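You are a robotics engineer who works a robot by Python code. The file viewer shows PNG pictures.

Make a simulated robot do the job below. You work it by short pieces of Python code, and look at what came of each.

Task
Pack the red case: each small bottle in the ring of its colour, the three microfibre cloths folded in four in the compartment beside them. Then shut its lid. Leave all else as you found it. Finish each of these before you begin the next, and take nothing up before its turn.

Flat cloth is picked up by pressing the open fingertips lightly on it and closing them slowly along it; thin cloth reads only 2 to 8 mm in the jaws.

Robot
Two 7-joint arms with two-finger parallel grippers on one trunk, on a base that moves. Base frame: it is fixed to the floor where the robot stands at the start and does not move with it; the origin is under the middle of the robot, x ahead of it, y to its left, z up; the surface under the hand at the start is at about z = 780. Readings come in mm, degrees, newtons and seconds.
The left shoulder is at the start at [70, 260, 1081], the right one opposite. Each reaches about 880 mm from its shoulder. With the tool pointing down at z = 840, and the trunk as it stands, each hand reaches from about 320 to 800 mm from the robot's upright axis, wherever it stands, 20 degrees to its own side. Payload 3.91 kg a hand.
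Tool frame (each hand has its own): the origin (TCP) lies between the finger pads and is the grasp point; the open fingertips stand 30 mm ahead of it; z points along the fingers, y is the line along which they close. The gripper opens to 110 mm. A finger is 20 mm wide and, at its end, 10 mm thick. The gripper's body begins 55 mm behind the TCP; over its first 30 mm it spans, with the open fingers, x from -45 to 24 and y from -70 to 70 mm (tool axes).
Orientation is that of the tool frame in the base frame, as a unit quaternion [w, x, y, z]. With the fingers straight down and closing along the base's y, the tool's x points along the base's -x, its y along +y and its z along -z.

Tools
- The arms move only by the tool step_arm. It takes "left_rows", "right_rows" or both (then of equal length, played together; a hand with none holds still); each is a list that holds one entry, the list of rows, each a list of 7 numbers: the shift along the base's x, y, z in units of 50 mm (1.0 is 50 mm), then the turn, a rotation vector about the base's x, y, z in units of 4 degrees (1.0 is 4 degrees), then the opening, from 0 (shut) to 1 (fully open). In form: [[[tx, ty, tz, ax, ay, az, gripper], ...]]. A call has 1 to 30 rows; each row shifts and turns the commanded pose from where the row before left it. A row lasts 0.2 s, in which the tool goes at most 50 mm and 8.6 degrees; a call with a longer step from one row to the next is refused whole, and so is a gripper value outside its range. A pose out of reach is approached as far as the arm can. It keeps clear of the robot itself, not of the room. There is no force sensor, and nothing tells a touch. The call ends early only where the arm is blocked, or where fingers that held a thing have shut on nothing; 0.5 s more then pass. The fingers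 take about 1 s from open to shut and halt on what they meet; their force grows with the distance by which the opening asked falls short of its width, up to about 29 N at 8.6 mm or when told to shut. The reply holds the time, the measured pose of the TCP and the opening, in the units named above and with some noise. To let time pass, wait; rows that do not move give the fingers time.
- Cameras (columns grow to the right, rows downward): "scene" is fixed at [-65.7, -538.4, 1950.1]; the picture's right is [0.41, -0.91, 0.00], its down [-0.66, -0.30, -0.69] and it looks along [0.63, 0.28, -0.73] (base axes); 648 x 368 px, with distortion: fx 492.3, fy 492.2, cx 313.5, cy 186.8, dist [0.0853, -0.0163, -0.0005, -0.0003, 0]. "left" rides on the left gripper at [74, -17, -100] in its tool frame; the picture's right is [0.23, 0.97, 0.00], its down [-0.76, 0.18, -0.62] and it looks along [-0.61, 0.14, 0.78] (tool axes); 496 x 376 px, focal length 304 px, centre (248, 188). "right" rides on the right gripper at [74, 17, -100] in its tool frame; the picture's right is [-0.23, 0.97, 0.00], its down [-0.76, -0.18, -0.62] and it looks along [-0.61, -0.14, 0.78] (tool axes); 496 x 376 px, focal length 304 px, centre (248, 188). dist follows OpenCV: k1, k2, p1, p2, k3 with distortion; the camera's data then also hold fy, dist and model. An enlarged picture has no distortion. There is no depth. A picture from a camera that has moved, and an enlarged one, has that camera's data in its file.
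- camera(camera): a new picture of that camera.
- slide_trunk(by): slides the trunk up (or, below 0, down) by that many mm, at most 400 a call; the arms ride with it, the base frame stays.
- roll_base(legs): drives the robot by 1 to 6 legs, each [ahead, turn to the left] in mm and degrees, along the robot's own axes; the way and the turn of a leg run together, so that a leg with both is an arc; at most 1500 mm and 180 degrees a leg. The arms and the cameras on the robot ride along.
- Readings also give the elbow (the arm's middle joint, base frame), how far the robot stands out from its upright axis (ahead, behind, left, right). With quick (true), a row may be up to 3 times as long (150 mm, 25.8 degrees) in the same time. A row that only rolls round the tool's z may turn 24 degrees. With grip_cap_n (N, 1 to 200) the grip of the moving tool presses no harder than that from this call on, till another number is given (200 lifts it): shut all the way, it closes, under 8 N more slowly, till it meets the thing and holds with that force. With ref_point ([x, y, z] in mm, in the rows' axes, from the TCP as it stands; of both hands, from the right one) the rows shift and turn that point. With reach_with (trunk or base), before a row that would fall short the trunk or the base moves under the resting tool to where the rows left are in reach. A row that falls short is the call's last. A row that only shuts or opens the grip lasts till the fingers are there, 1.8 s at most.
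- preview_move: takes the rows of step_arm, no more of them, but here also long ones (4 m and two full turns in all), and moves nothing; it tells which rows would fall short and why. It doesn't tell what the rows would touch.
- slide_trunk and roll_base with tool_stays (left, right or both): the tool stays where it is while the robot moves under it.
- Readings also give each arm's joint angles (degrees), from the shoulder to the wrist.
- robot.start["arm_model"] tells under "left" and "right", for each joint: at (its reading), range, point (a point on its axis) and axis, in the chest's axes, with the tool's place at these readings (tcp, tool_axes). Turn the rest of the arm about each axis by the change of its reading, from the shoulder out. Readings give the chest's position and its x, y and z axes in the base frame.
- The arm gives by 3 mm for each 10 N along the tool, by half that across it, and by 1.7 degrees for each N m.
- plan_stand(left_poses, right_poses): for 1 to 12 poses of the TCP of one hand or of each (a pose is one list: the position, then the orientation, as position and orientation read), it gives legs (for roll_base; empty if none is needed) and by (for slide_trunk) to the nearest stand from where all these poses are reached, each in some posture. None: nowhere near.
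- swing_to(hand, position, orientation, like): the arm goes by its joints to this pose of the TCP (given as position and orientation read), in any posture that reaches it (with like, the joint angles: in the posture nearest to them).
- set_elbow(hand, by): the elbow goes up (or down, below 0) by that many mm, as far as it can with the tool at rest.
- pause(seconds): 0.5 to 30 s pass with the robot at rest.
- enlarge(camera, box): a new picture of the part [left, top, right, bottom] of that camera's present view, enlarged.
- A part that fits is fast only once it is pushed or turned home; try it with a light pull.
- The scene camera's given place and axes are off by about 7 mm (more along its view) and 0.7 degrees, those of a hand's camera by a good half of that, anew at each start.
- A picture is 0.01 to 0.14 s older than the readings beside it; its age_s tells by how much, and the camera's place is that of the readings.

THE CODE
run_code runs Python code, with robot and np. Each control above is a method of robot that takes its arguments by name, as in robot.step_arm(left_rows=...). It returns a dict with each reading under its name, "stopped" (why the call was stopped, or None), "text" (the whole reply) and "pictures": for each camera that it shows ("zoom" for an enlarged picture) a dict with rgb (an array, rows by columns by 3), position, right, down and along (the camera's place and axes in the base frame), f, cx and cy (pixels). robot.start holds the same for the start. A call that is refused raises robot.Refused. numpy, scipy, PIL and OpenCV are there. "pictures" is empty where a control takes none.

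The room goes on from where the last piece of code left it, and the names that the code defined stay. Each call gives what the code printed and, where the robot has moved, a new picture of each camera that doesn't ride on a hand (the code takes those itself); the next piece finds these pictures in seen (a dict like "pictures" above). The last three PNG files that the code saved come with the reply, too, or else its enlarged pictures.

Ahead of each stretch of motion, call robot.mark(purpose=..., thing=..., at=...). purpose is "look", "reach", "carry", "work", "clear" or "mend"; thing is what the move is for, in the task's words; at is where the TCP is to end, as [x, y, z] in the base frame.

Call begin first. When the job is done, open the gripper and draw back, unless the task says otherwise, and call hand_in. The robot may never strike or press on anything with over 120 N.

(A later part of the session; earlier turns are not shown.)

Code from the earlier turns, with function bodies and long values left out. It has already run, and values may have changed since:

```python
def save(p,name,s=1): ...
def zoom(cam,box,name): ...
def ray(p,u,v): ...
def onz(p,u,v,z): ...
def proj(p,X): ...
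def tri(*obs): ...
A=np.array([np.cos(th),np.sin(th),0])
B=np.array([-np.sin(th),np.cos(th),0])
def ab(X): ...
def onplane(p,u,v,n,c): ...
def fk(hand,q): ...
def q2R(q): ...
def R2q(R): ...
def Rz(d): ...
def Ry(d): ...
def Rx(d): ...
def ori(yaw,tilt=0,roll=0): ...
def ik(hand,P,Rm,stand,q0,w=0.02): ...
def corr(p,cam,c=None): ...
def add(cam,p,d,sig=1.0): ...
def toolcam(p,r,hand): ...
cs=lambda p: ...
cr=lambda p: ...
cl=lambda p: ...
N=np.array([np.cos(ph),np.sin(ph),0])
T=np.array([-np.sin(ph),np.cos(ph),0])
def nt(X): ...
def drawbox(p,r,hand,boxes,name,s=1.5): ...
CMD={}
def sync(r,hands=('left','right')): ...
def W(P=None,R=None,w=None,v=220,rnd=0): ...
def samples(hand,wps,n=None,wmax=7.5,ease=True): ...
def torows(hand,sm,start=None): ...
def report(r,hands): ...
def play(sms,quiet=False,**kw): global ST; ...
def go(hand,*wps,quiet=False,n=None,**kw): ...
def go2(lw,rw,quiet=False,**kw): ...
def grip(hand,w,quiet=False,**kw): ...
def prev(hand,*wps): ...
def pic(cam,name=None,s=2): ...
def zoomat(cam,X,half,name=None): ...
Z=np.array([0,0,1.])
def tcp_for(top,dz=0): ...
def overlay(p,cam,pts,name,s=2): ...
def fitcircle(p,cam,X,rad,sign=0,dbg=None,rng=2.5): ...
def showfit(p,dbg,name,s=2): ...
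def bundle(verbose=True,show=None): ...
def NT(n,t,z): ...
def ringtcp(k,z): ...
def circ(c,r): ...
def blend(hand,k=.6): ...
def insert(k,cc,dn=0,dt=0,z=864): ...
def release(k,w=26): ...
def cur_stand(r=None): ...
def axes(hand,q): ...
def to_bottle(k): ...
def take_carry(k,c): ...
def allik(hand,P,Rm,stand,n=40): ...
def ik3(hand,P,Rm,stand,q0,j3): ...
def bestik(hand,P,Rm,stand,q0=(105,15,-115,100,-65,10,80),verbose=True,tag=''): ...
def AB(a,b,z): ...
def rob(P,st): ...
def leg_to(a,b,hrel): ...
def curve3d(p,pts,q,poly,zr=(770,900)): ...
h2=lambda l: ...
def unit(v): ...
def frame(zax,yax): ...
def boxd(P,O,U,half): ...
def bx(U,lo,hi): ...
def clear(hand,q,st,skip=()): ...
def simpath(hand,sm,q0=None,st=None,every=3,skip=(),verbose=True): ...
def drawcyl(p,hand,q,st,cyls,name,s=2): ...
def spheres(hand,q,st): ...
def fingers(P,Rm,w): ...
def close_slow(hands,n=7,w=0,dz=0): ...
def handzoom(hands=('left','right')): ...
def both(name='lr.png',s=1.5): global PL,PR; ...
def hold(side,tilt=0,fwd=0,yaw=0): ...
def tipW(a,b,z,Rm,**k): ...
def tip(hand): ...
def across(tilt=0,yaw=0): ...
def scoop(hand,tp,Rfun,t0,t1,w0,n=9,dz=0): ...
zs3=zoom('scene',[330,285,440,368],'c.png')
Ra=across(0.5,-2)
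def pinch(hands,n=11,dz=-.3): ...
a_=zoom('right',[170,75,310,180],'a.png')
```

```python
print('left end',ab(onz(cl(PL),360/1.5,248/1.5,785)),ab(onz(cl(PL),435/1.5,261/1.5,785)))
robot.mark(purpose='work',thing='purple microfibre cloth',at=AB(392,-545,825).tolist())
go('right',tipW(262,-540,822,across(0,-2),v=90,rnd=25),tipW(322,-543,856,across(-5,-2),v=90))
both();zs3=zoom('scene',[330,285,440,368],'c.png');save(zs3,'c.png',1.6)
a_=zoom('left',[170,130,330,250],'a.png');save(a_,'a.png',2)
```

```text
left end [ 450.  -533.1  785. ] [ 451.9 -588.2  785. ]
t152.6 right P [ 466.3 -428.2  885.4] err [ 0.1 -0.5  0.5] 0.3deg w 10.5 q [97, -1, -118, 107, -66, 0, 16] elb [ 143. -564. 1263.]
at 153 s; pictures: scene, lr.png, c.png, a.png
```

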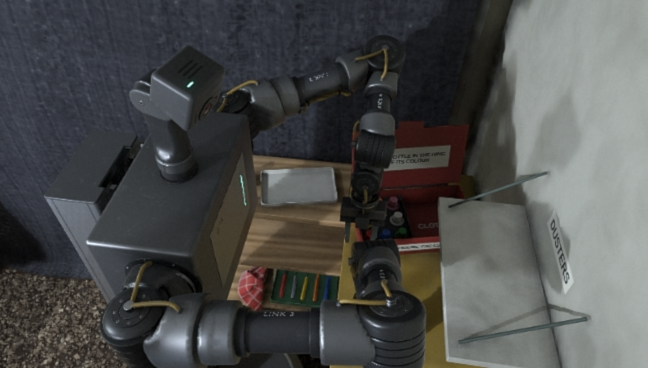

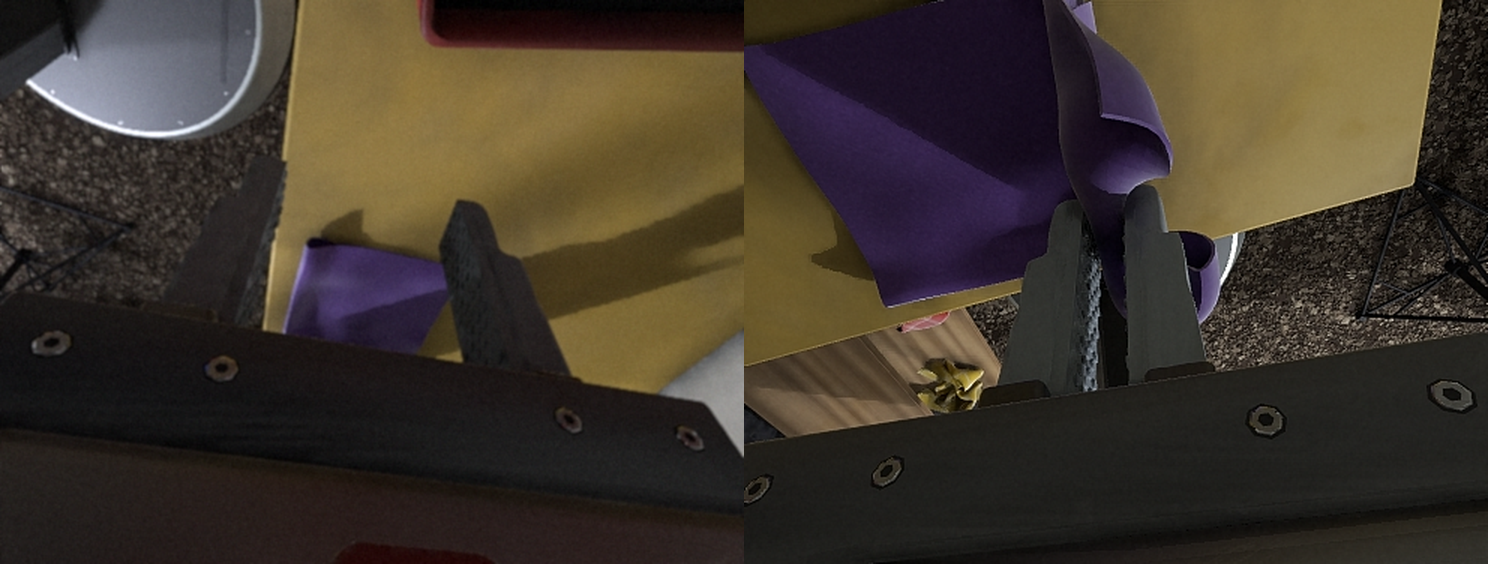

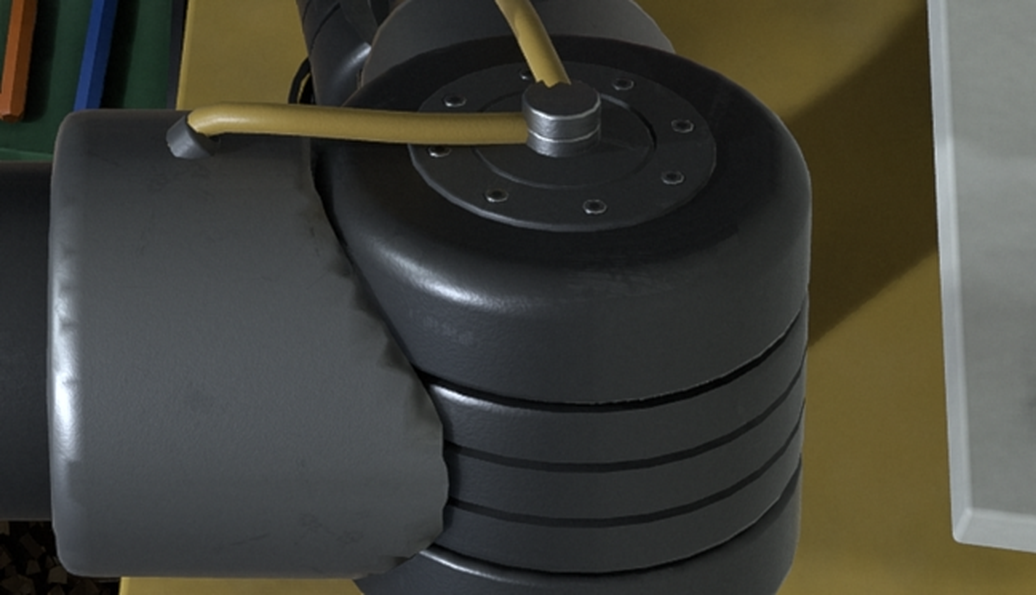

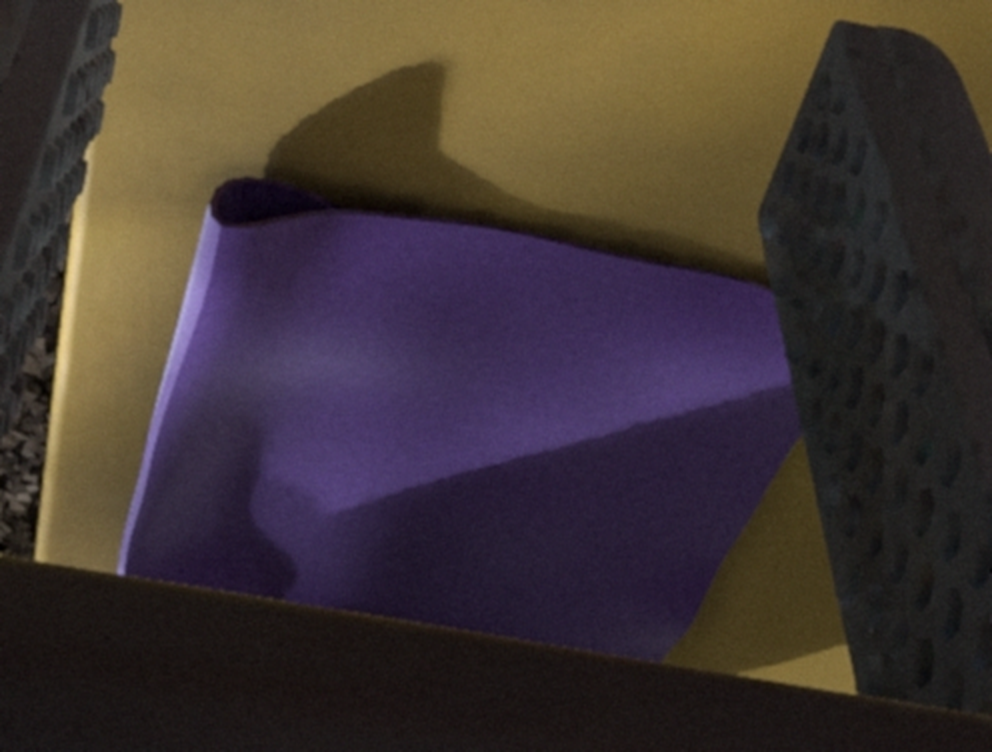

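```python
rw=[tipW(372,-547,842,across(-10,-2),v=80,rnd=25),tipW(402,-549,797,across(-14,-2),v=70)]
simpath('right',samples('right',rw));prev('right',*rw)
go('right',*rw)
both('a.png')
robot.mark(purpose='clear',thing='purple microfibre cloth',at=AB(400,-549,880).tolist())
go('right',tipW(408,-549,803,across(-14,-2),w=45,v=15),tipW(420,-549,835,across(-10,-2),w=65,v=70))
both()
```

```text
right rows 9 end q [  90.  -21. -124.   79.  -70.    9.   11.] elb [ 274. -534. 1209.] err 0.0 [(74, 'rod2', 'elbow', 2), (84, 'table', 'housing', 8), (85, 'wallshelf', 'J5', 5)]
every row is in reach
t154.9 right P [ 548.4 -409.7  825.8] err [-0.5 -0.2  0.7] 0.3deg w 10.3 q [89, -21, -124, 80, -71, 8, 11] elb [ 272. -535. 1208.]
t156.7 right P [ 564.6 -404.9  864.1] err [ 0.4 -0.   0.5] 0.3deg w 64.6 q [94, -20, -119, 84, -70, 9, 13] elb [ 264. -538. 1239.]
at 157 s; pictures: scene, a.png, lr.png
```

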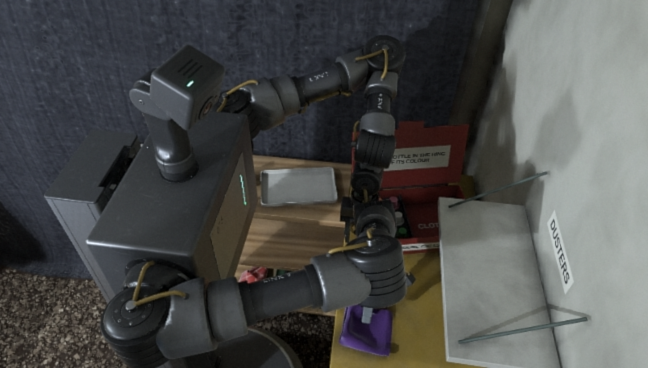

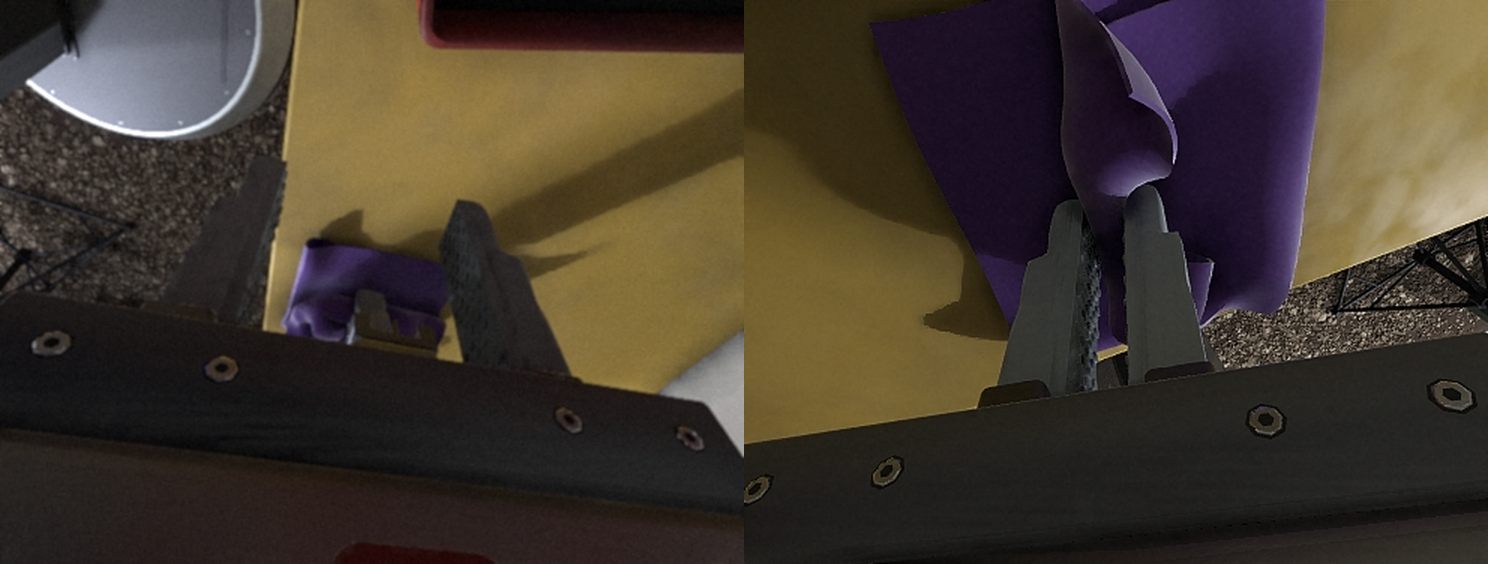

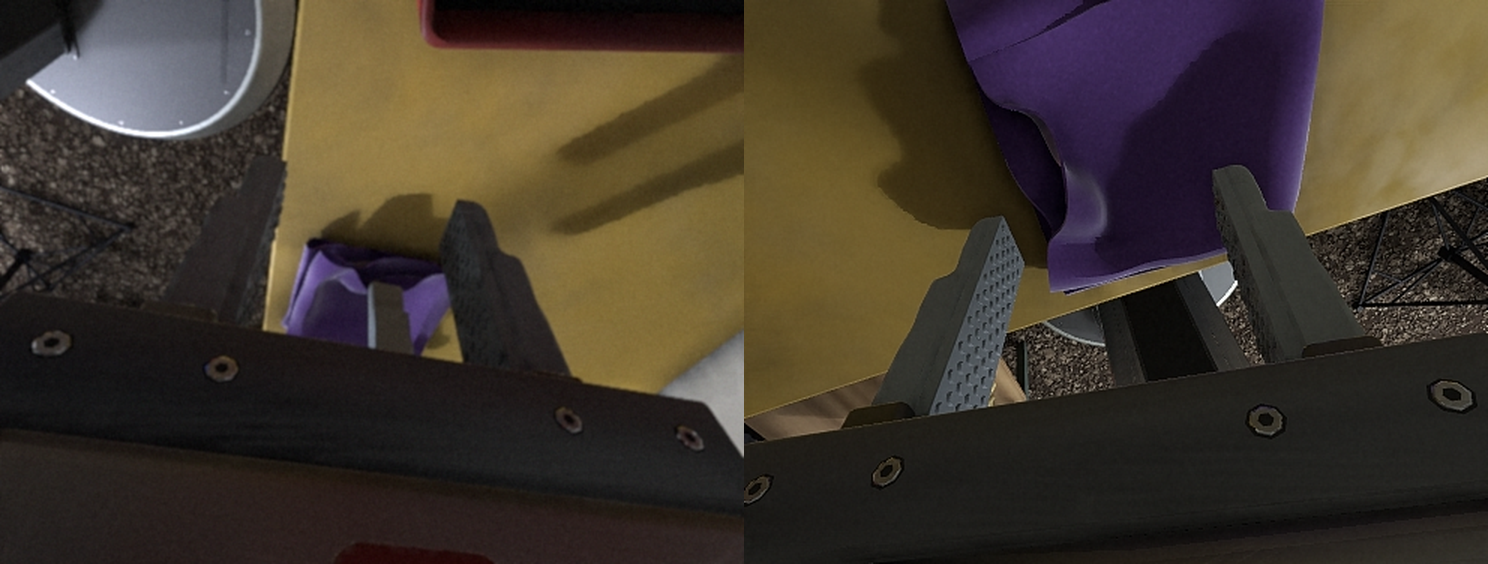

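```python
rw=[tipW(410,-545,870,across(-6,-2),v=150,rnd=25),tipW(185,-520,930,hold('right',0),w=50,v=220)]
simpath('right',samples('right',rw));go('right',*rw)
both();zs3=zoom('scene',[325,285,425,368],'c.png');save(zs3,'c.png',1.6)
zL3=zoom('left',[170,135,320,248],'a.png');save(zL3,'a.png',2)
```

```text
right rows 15 end q [ 102.   28. -109.  130.  -73.   -0.   99.] elb [ -39. -525. 1296.] err 0.0 [(76, 'rod2', 'elbow', 3), (77, 'wallshelf', 'cam', 2), (122, 'rod1', 'J5', 0), (186, 'table', 'housing', 5)]
t160.4 right P [ 325.9 -445.1  960.3] err [0.1 0.4 1.3] 0.3deg w 49.6 q [105, 27, -112, 131, -70, 0, 99] elb [ -36. -524. 1307.]
at 160 s; pictures: scene, lr.png, c.png, a.png
```

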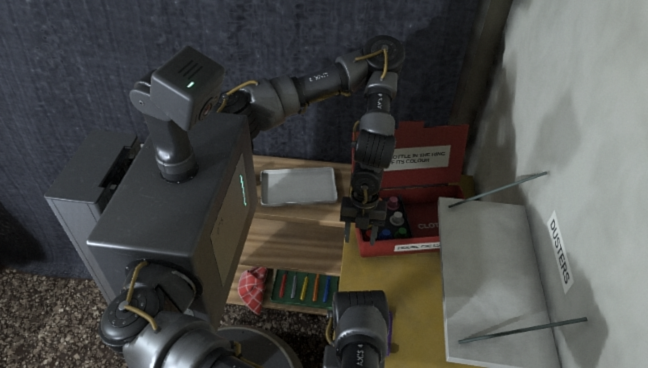

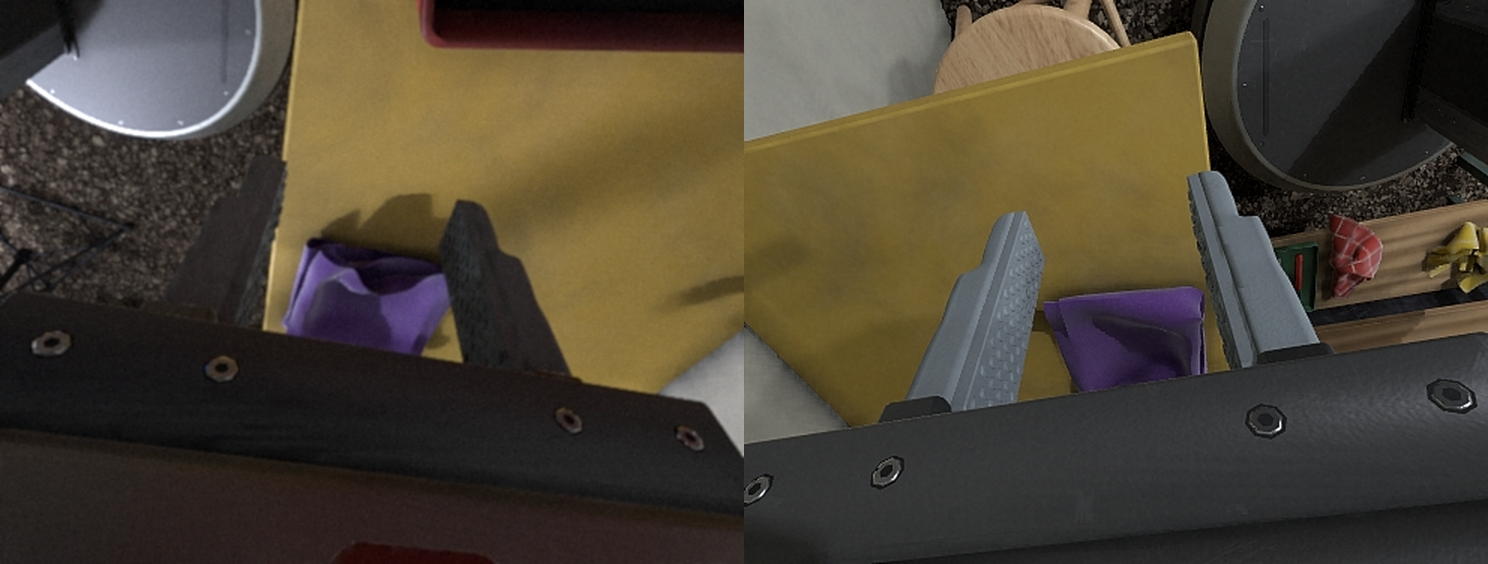

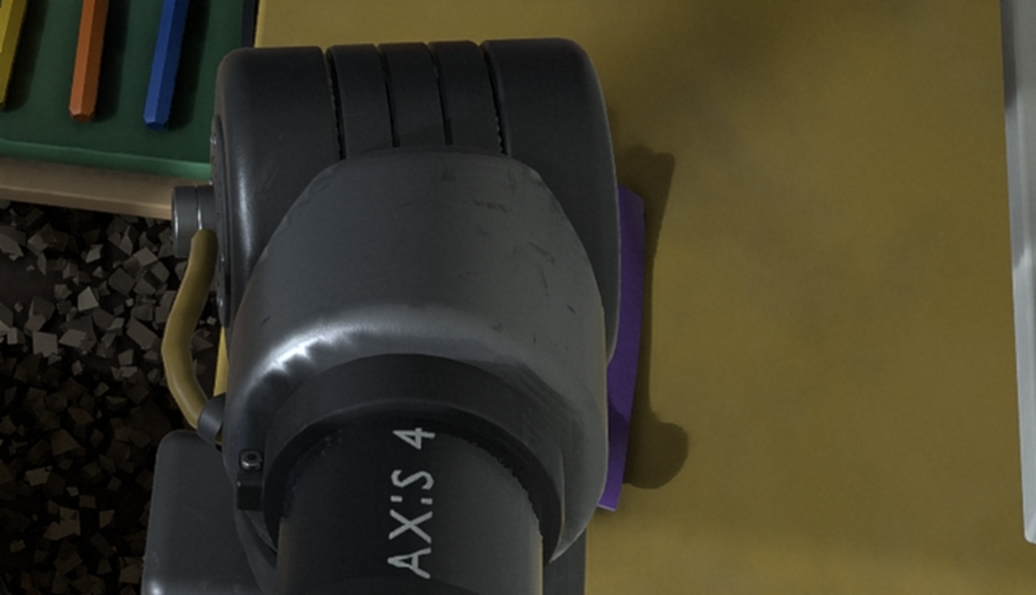

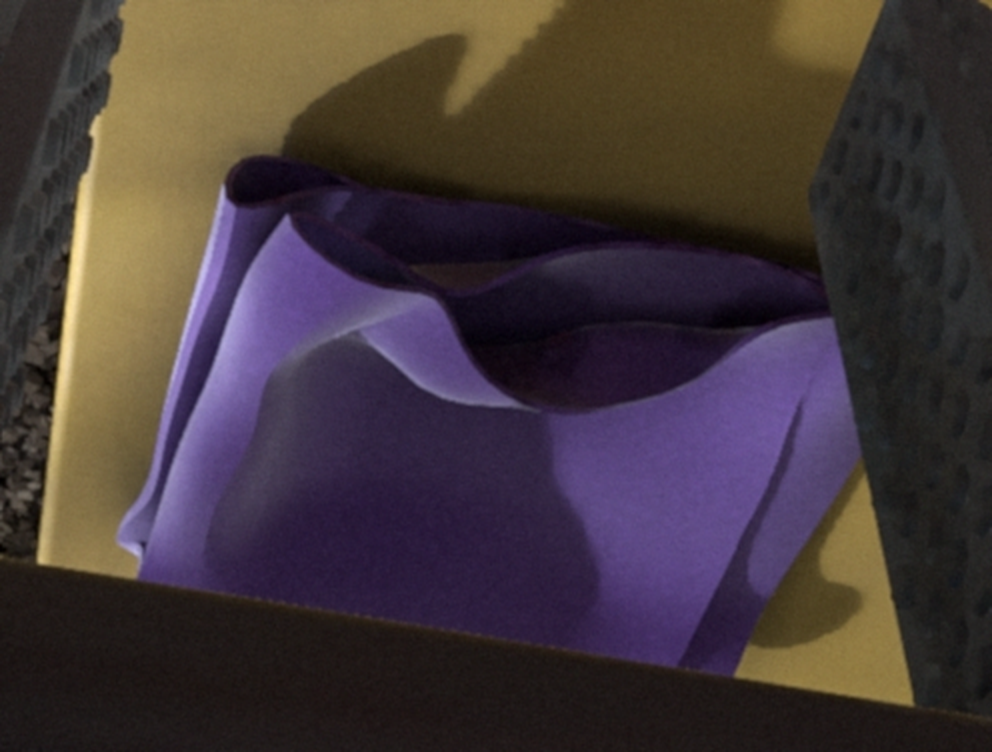

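```python
print('spine',[ab(onz(cr(PR),(u-744)/1.5,v/1.5,787)) for u,v in [(1046,302),(1062,297),(1130,291),(1198,287)]])
print('open edge',[ab(onz(cl(zL3),u/2,v/2,z)) for u,v,z in [(270,157,782),(500,207,784),(820,275,785)]])
zR3=zoom('right',[180,170,330,270],'b.png');save(zR3,'b.png',2)
def inbox(tilt=0,yaw=0):
    "jaws close along the case's depth, camera on the wall side; tilt>0: fingers point to the back"
    z=unit(-Z+N*np.tan(np.radians(tilt)));return Rz(yaw)@frame(z,-N)
def tipN(n,t,z,Rm,**k): return W(NT(n,t,z)-29*Rm[:,2],Rm,**k)
q=simpath('left',samples('left',[tipW(345,-548,840,across(0,-2)),tipW(345,-548,785,across(0,-2))]))
sv=list(CMD['left']);CMD['left']=[AB(345,-548,814),across(0,-2),0]
lw=[tipW(400,-548,930,across(0,-2),rnd=50),tipN(560,-720,1000,inbox(10),rnd=60),tipN(590,-883,985,inbox(18),rnd=30),tipN(595,-883,885,inbox(18)),tipN(540,-883,797,inbox(8))]
simpath('left',samples('left',lw),q0=q,skip=('case',));CMD['left']=sv
```

```text
spine [array([ 330.4, -607.7,  787. ]), array([ 328.4, -594. ,  787. ]), array([ 334.5, -541.2,  787. ]), array([ 342.5, -489.7,  787. ])]
open edge [array([ 448.9, -501.7,  782. ]), array([ 449.9, -539.3,  784. ]), array([ 449.9, -593.6,  785. ])]
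left rows 15 end q [  89.  -10. -123.   92.  -57.   -1.   11.] elb [ 541. -566. 1208.] err 0.0 [(60, 'rod1', 'elbow', 11), (77, 'wallshelf', 'J5', 14), (86, 'table', 'housing', 14), (117, 'back', 'elbow', 0)]
left rows 20 end q [  92.   22. -135.   65.  -56.   15.  -29.] elb [ 754. -563. 1220.] err 0.0 [(18, 'wallshelf', 'cam', 7), (29, 'wall', 'cam', 19), (30, 'rod1', 'cam', 7), (105, 'back', 'elbow', 10)]
at 160 s; pictures: b.png
```

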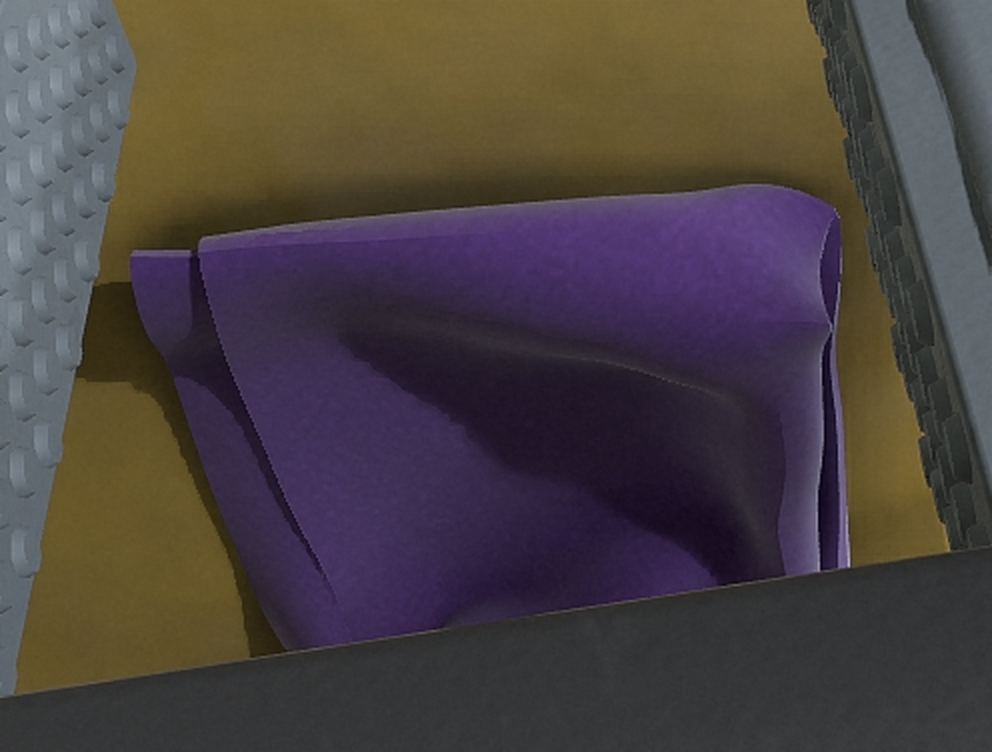

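```python
Rs=across(0,-5)
robot.mark(purpose='reach',thing='purple microfibre cloth',at=AB(346,-548,814).tolist())
lw=[tipW(400,-540,870,across(0,10),w=40,rnd=40),tipW(346,-548,832,Rs,w=40)]
simpath('left',samples('left',lw));go('left',*lw);blend('left')
both();overlay(PL,'left',fingers(AB(346,-548,786)-29*Rs[:,2],Rs,40),'b.png')
```

```text
left rows 14 end q [  95.   -8. -119.   97.  -60.    1.   11.] elb [ 549. -569. 1244.] err 0.0 [(60, 'rod1', 'elbow', 12), (82, 'wallshelf', 'J5', 13), (117, 'back', 'elbow', 0), (123, 'case', 'housing', 1)]
t163.7 left P [ 487.3 -426.   861.6] err [-0.8  0.3  0.6] 0.5deg w 40.0 q [94, -8, -118, 96, -62, 0, 10] elb [ 548. -568. 1240.]
at 164 s; pictures: scene, lr.png, b.png
```

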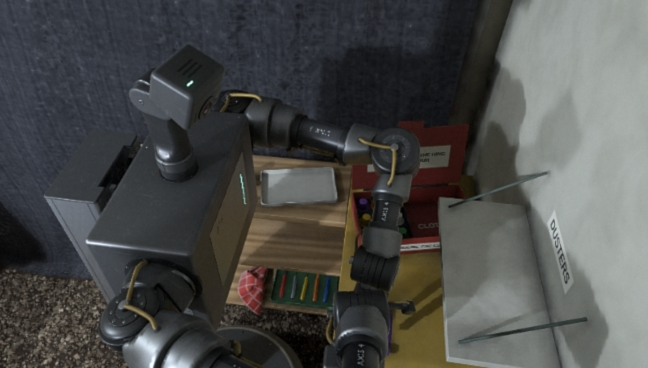

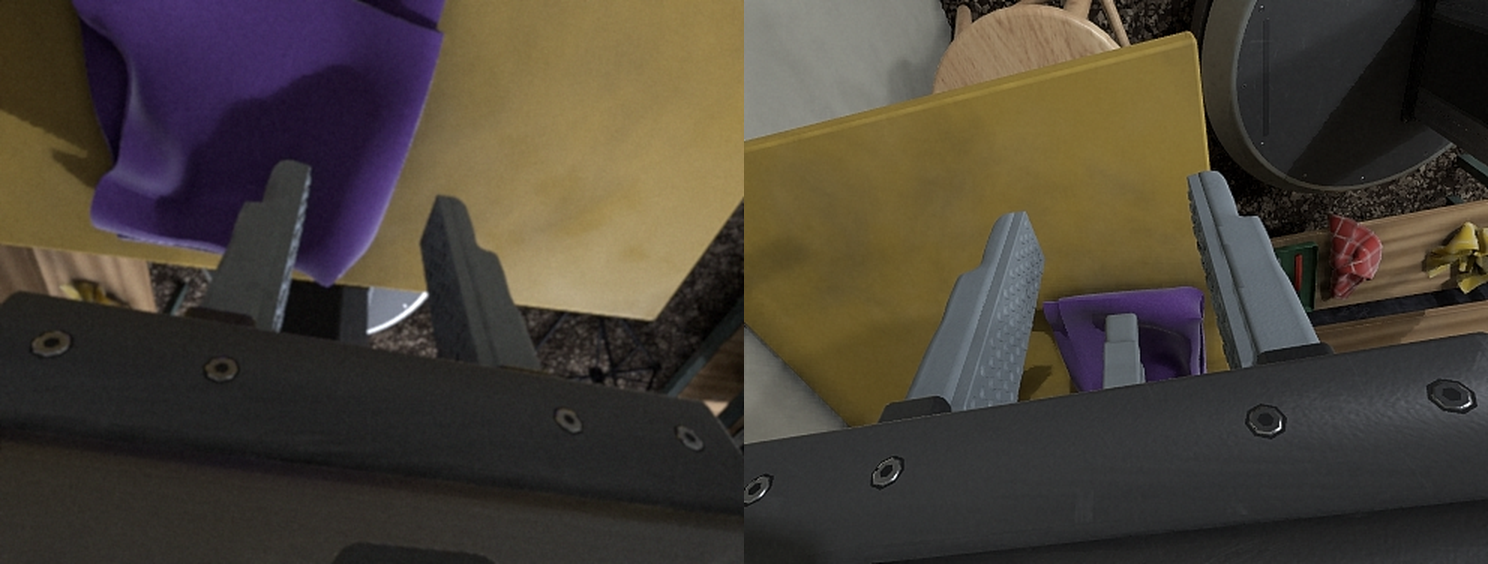

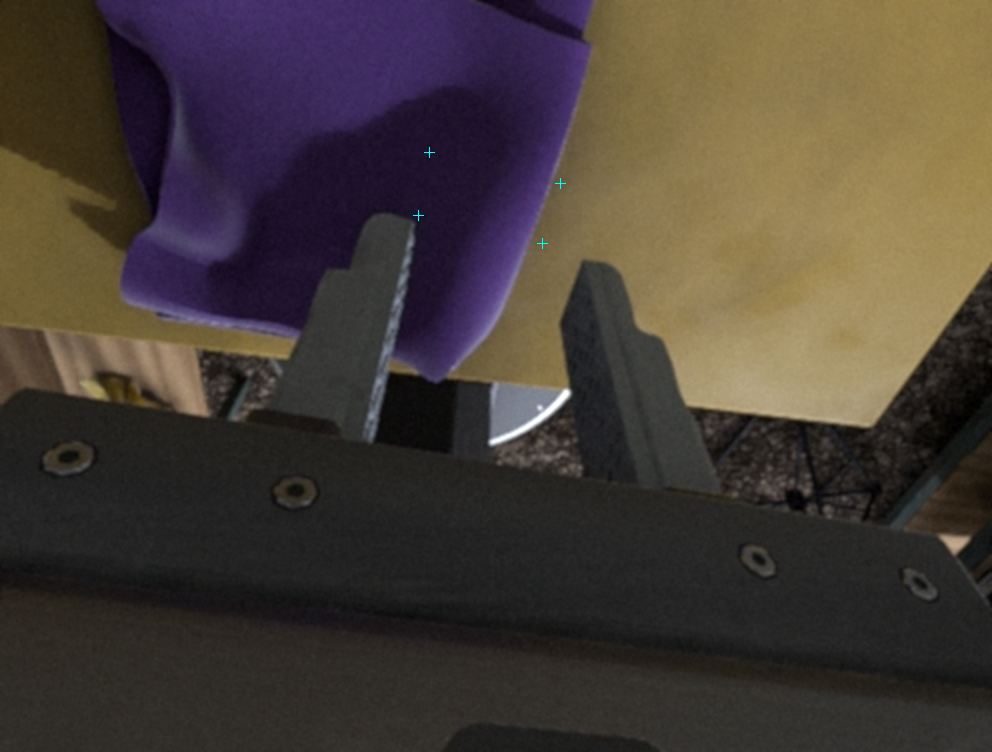

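```python
go('left',tipW(344.5,-548,800,Rs,v=100),tipW(344.5,-548,785,Rs,v=50))
pinch(['left'],n=4,dz=0)
both();a_=zoom('left',[150,50,350,200],'a.png');save(a_,'a.png',2)
zR3=zoom('right',[180,170,330,270],'b.png');save(zR3,'b.png',2)
```

```text
t165.1 left P [ 486.3 -426.7  813.7] err [-0.4  0.  -0.3] 0.4deg w 40.0 q [88, -10, -121, 91, -60, -3, 7] elb [ 543. -566. 1201.]
t172.3 left P [ 486.5 -427.   813.9] err [-0.2 -0.3 -0.1] 0.5deg w 10.7 q [88, -10, -121, 91, -60, -3, 7] elb [ 542. -565. 1202.]
at 172 s; pictures: scene, lr.png, a.png, b.png
```

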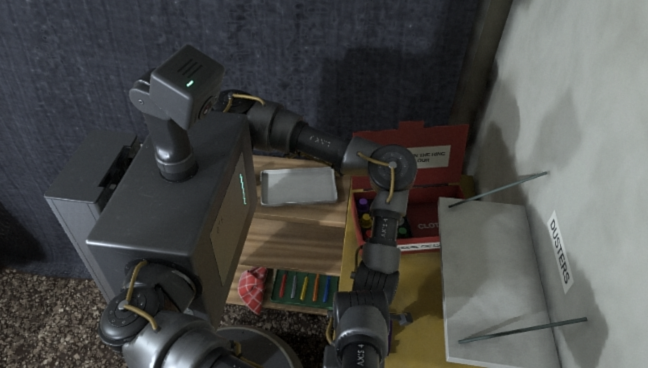

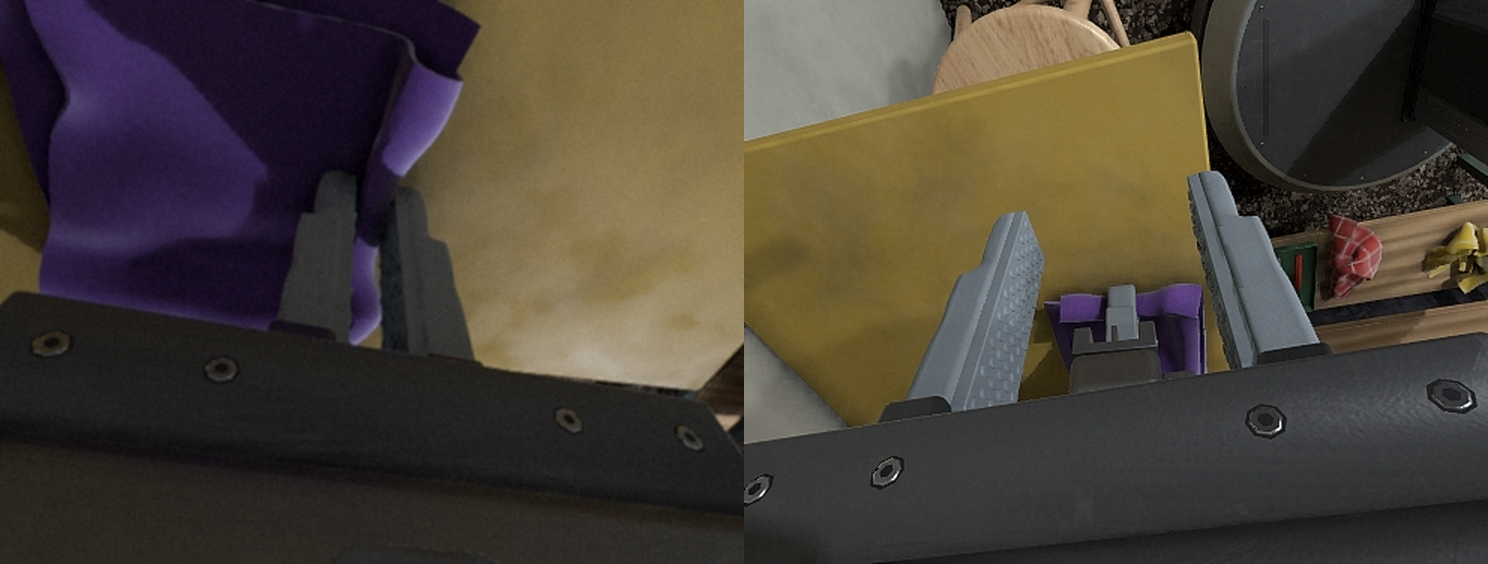

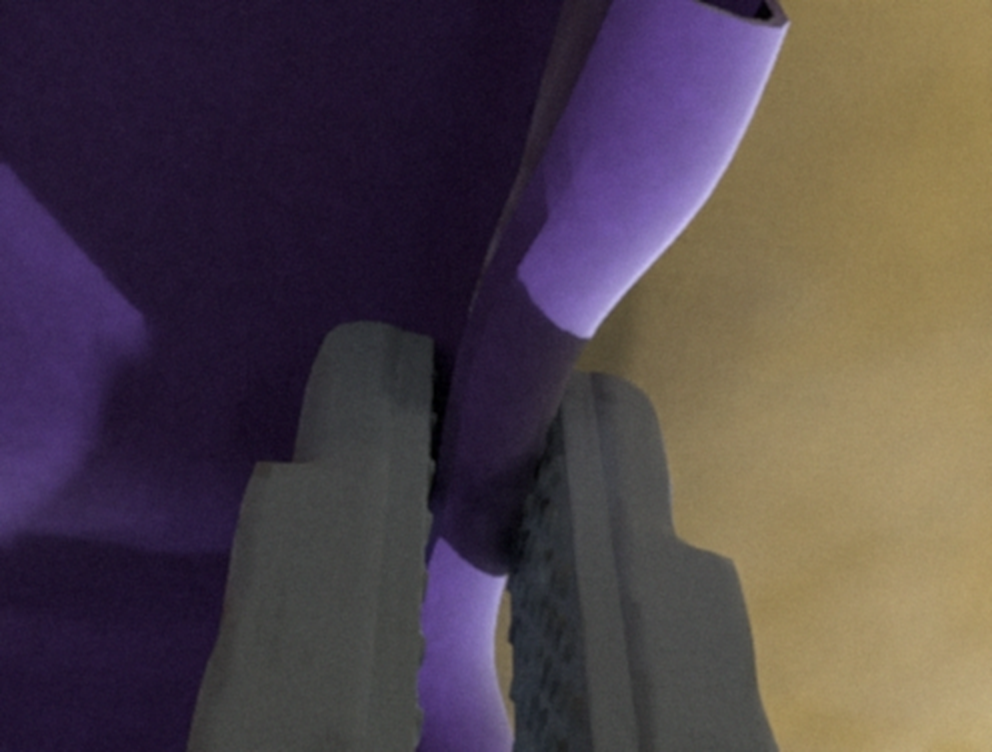

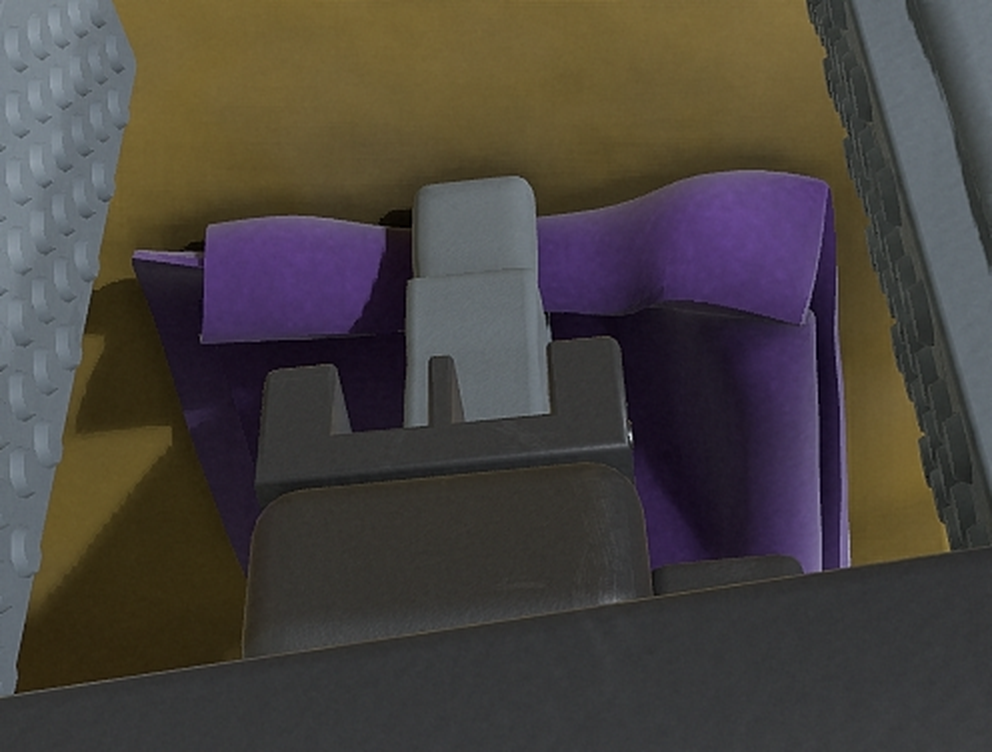

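```python
robot.mark(purpose='carry',thing='purple microfibre cloth',at=NT(540,-883,826).tolist())
go('left',tipW(365,-548,830,across(8,-5),v=80,rnd=25),tipW(420,-548,905,across(18,0),v=100))
both();a_=zoom('left',[100,0,400,227],'a.png');save(a_,'a.png',2)
zs3=zoom('scene',[325,265,445,368],'c.png');save(zs3,'c.png',1.6)
```

```text
t174.6 left P [ 550.4 -407.5  932.7] err [-0.1  0.2  0.1] 0.3deg w 10.3 q [105, -11, -119, 101, -74, 15, 19] elb [ 532. -555. 1310.]
at 176 s; pictures: scene, lr.png, a.png, c.png
```

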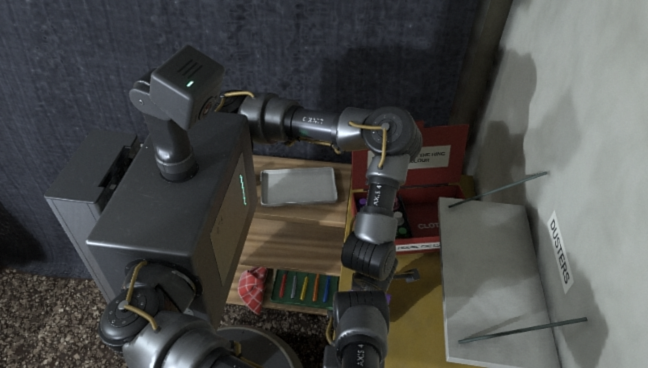

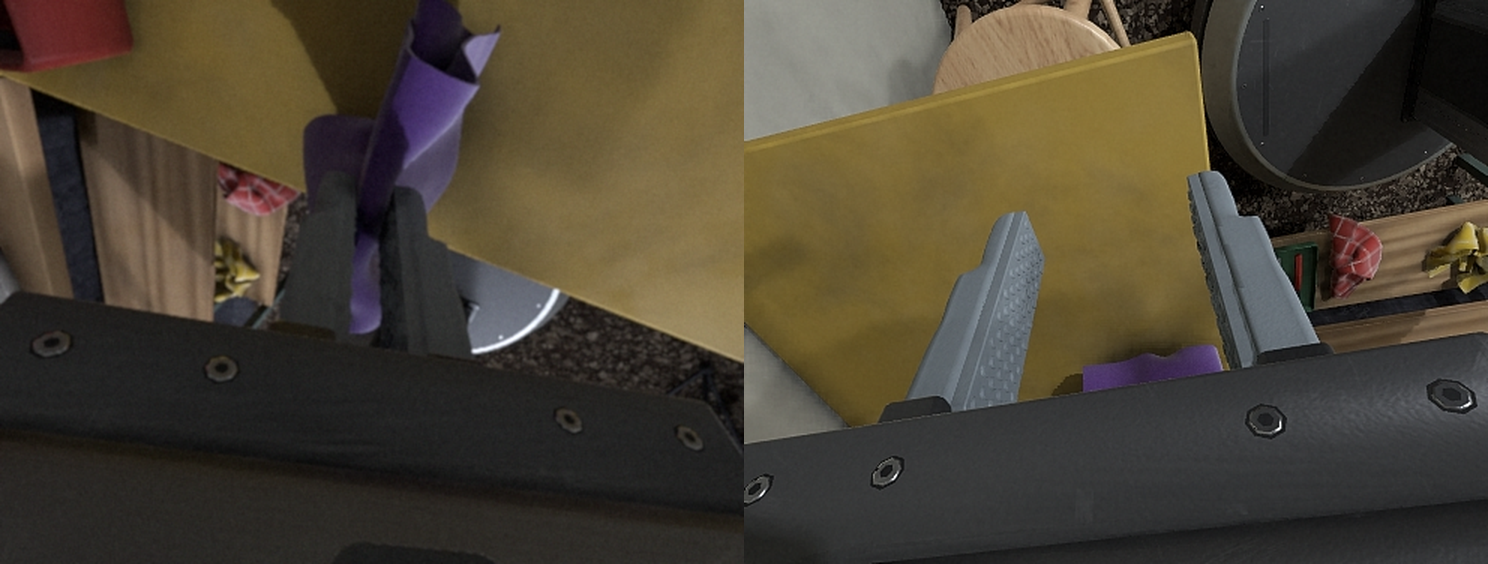

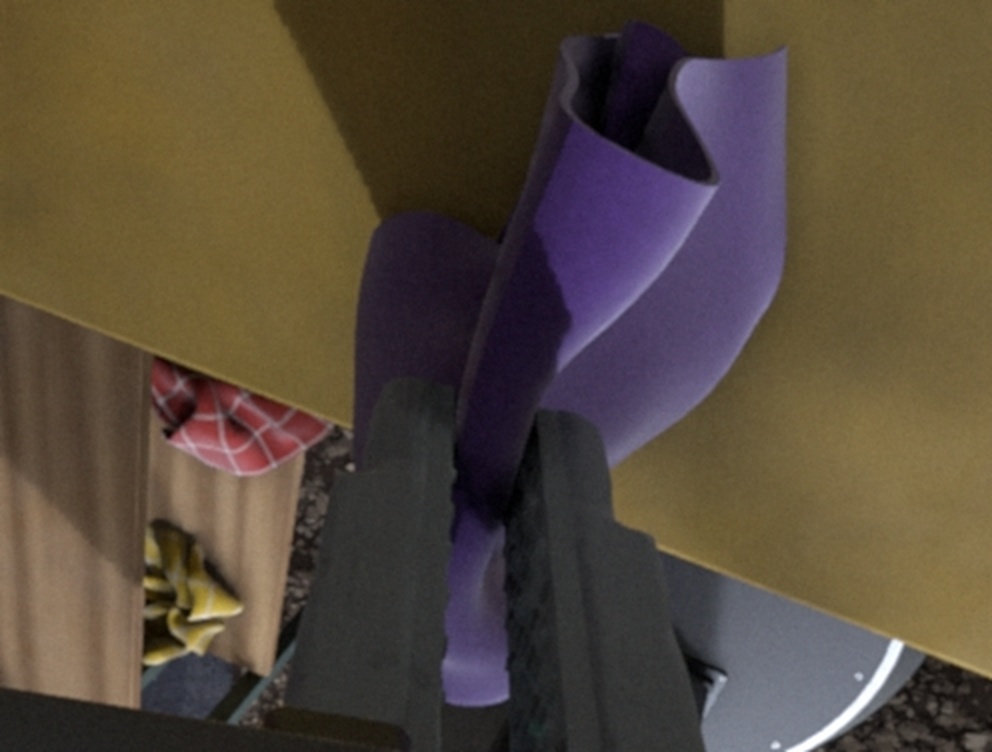

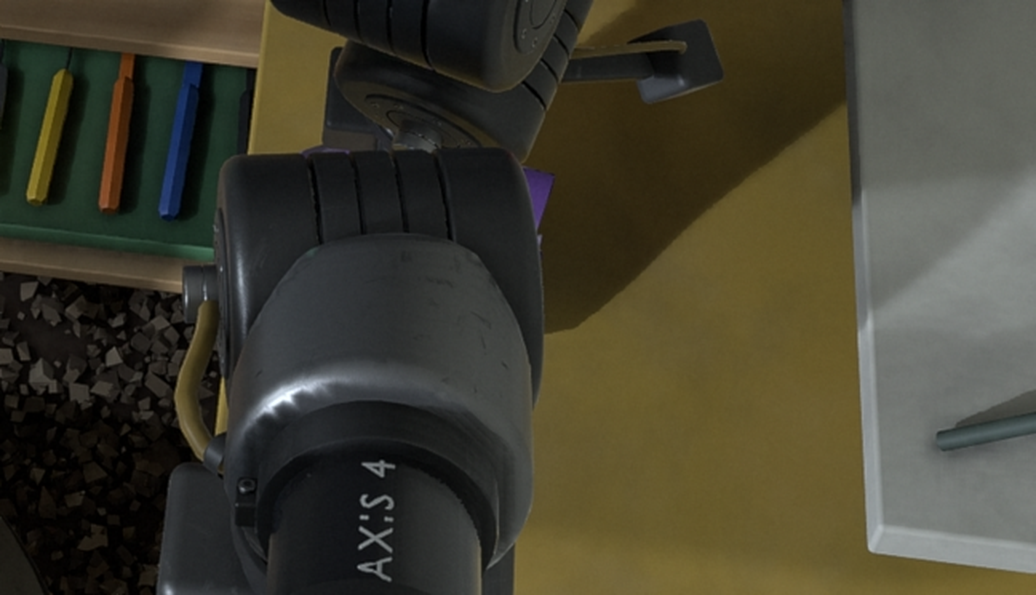

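```python
def side(tilt=0,yaw=0):
    "jaws close along the case's width, camera on the lid side; tilt>0: fingers point to the bottles"
    z=unit(-Z+T*np.tan(np.radians(tilt)));return Rz(yaw)@frame(z,-T)
print(nt(side()[:,0]))
lw=[tipW(490,-545,975,across(15,10),v=150,rnd=50),tipN(500,-640,1000,side(10,-50),v=150)]
q=simpath('left',samples('left',lw));go('left',*lw)
both();a_=zoom('left',[100,0,400,227],'a.png');save(a_,'a.png',2)
zs3=zoomat('scene',NT(500,-640,950),55,'c.png');save(zs3,'c.png',1.6)
```

```text
[ 1. -0.  0.]
left rows 11 end q [ 117.   34. -115.  131.  -74.   19.   58.] elb [ 820. -505. 1371.] err 0.0 [(34, 'wallshelf', 'cam', 2), (56, 'rod1', 'cam', 5), (122, 'back', 'elbow', 10), (148, 'rod2', 'J5', 0)]
t178.5 left P [ 747.7 -316.6 1027.9] err [-0.3  0.2 -0.7] 0.2deg w 2.9 q [120, 33, -119, 131, -70, 19, 58] elb [ 814. -503. 1383.]
at 180 s; pictures: scene, lr.png, a.png, c.png
```

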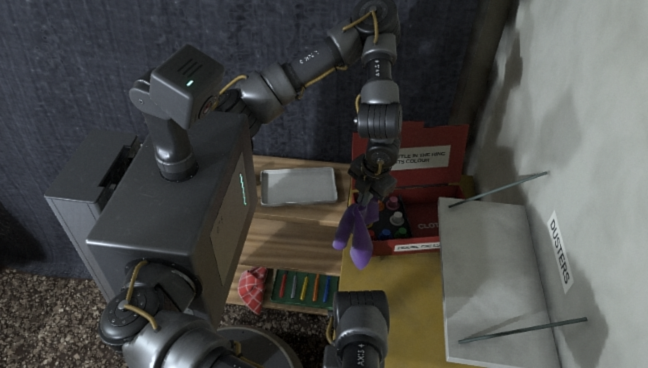

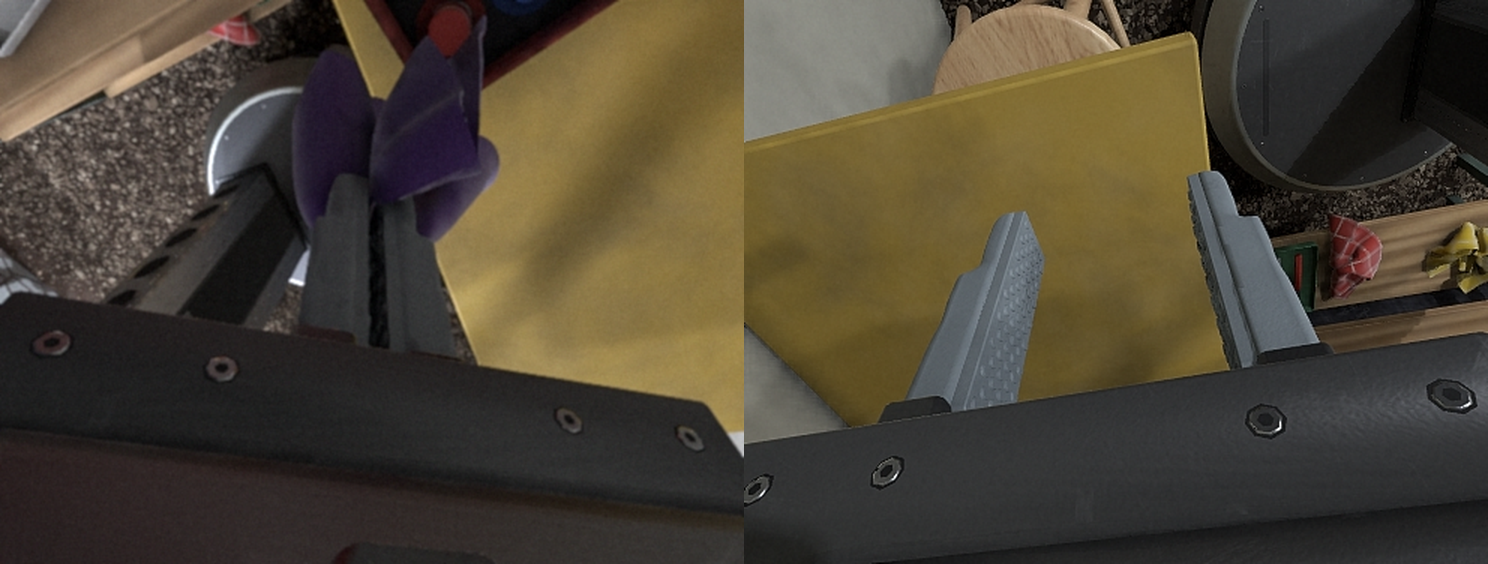

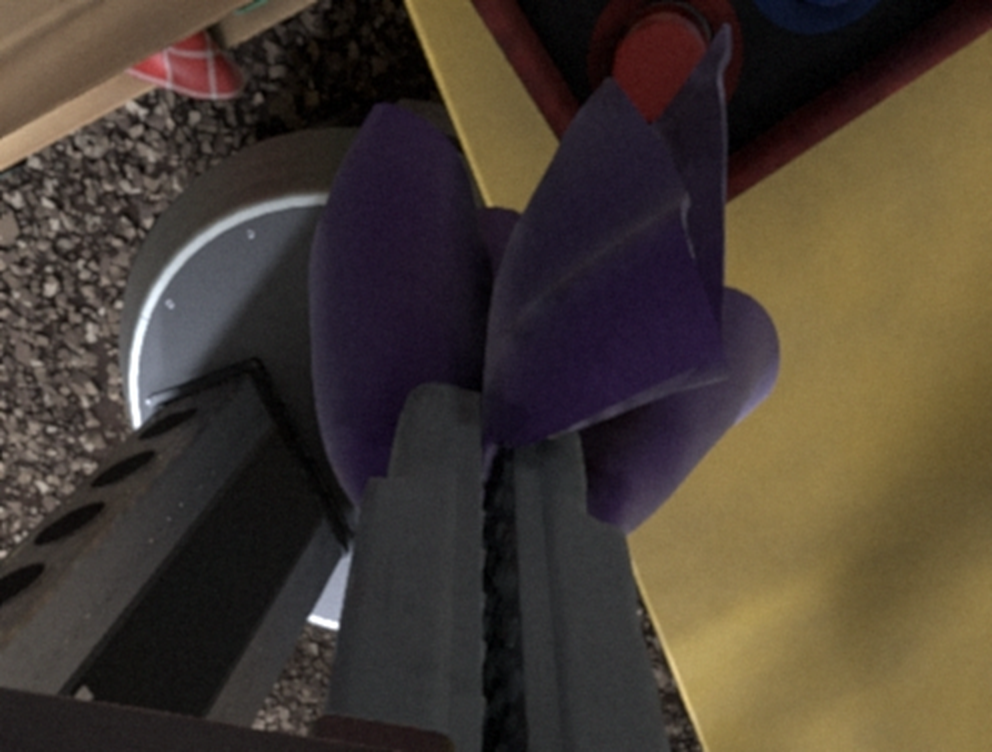

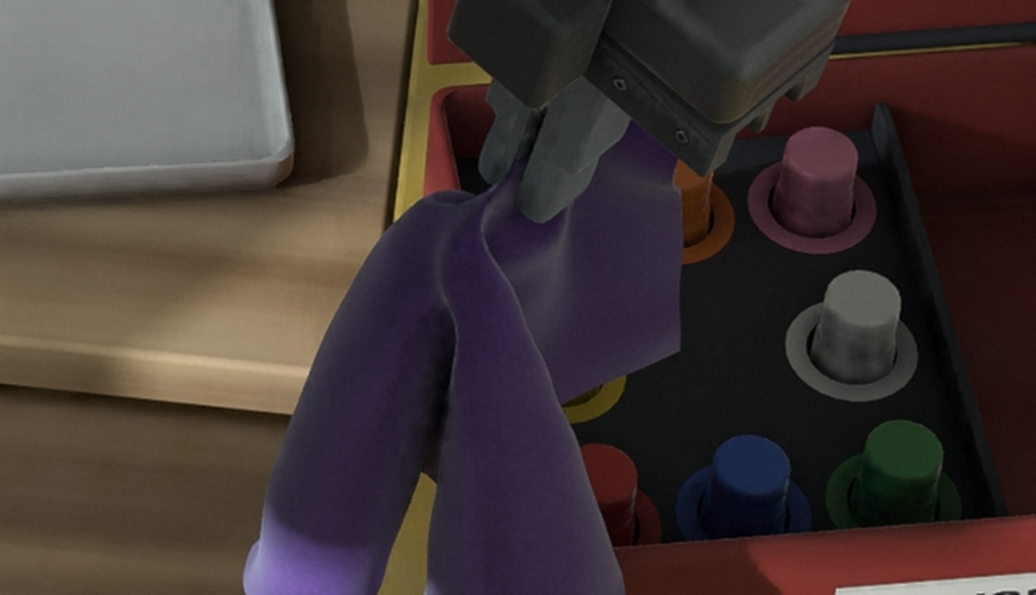

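```python
def across(tilt=0,yaw=0,fwd=0):
    z=unit(-Z+A*np.tan(np.radians(tilt))-B*np.tan(np.radians(fwd)));return Rz(yaw)@frame(z,-A)
robot.mark(purpose='mend',thing='purple microfibre cloth',at=AB(345,-635,830).tolist())
lw=[tipW(470,-495,1010,across(0,15),v=130,rnd=50),tipW(345,-490,1005,across(0,0),v=130)]
q=simpath('left',samples('left',lw))
print('right',tip('right'))
go2(lw,[tipW(140,-520,940,hold('right',0),v=100)])
both();zs3=zoomat('scene',AB(345,-490,880),60,'c.png');save(zs3,'c.png',1.6)
```

```text
left rows 12 end q [ 117.   -6. -105.  115.  -62.   17.   34.] elb [ 562. -535. 1393.] err 0.0 [(96, 'wallshelf', 'cam', 9), (102, 'rod1', 'cam', 4), (137, 'back', 'elbow', 0), (163, 'rod2', 'cam', 11)]
right [ 185. -520.  930.]
t183.1 left P [ 469.9 -371.1 1033.8] err [-0.7 -0.1 -0.2] 0.4deg w 2.9 q [117, -6, -105, 115, -63, 17, 34] elb [ 560. -535. 1391.]
t183.1 right P [ 283.4 -458.8  970.3] err [ 0.7 -0.5  1.3] 0.3deg w 49.6 q [106, 35, -113, 132, -71, 1, 93] elb [ -82. -497. 1312.]
at 184 s; pictures: scene, lr.png, c.png
```

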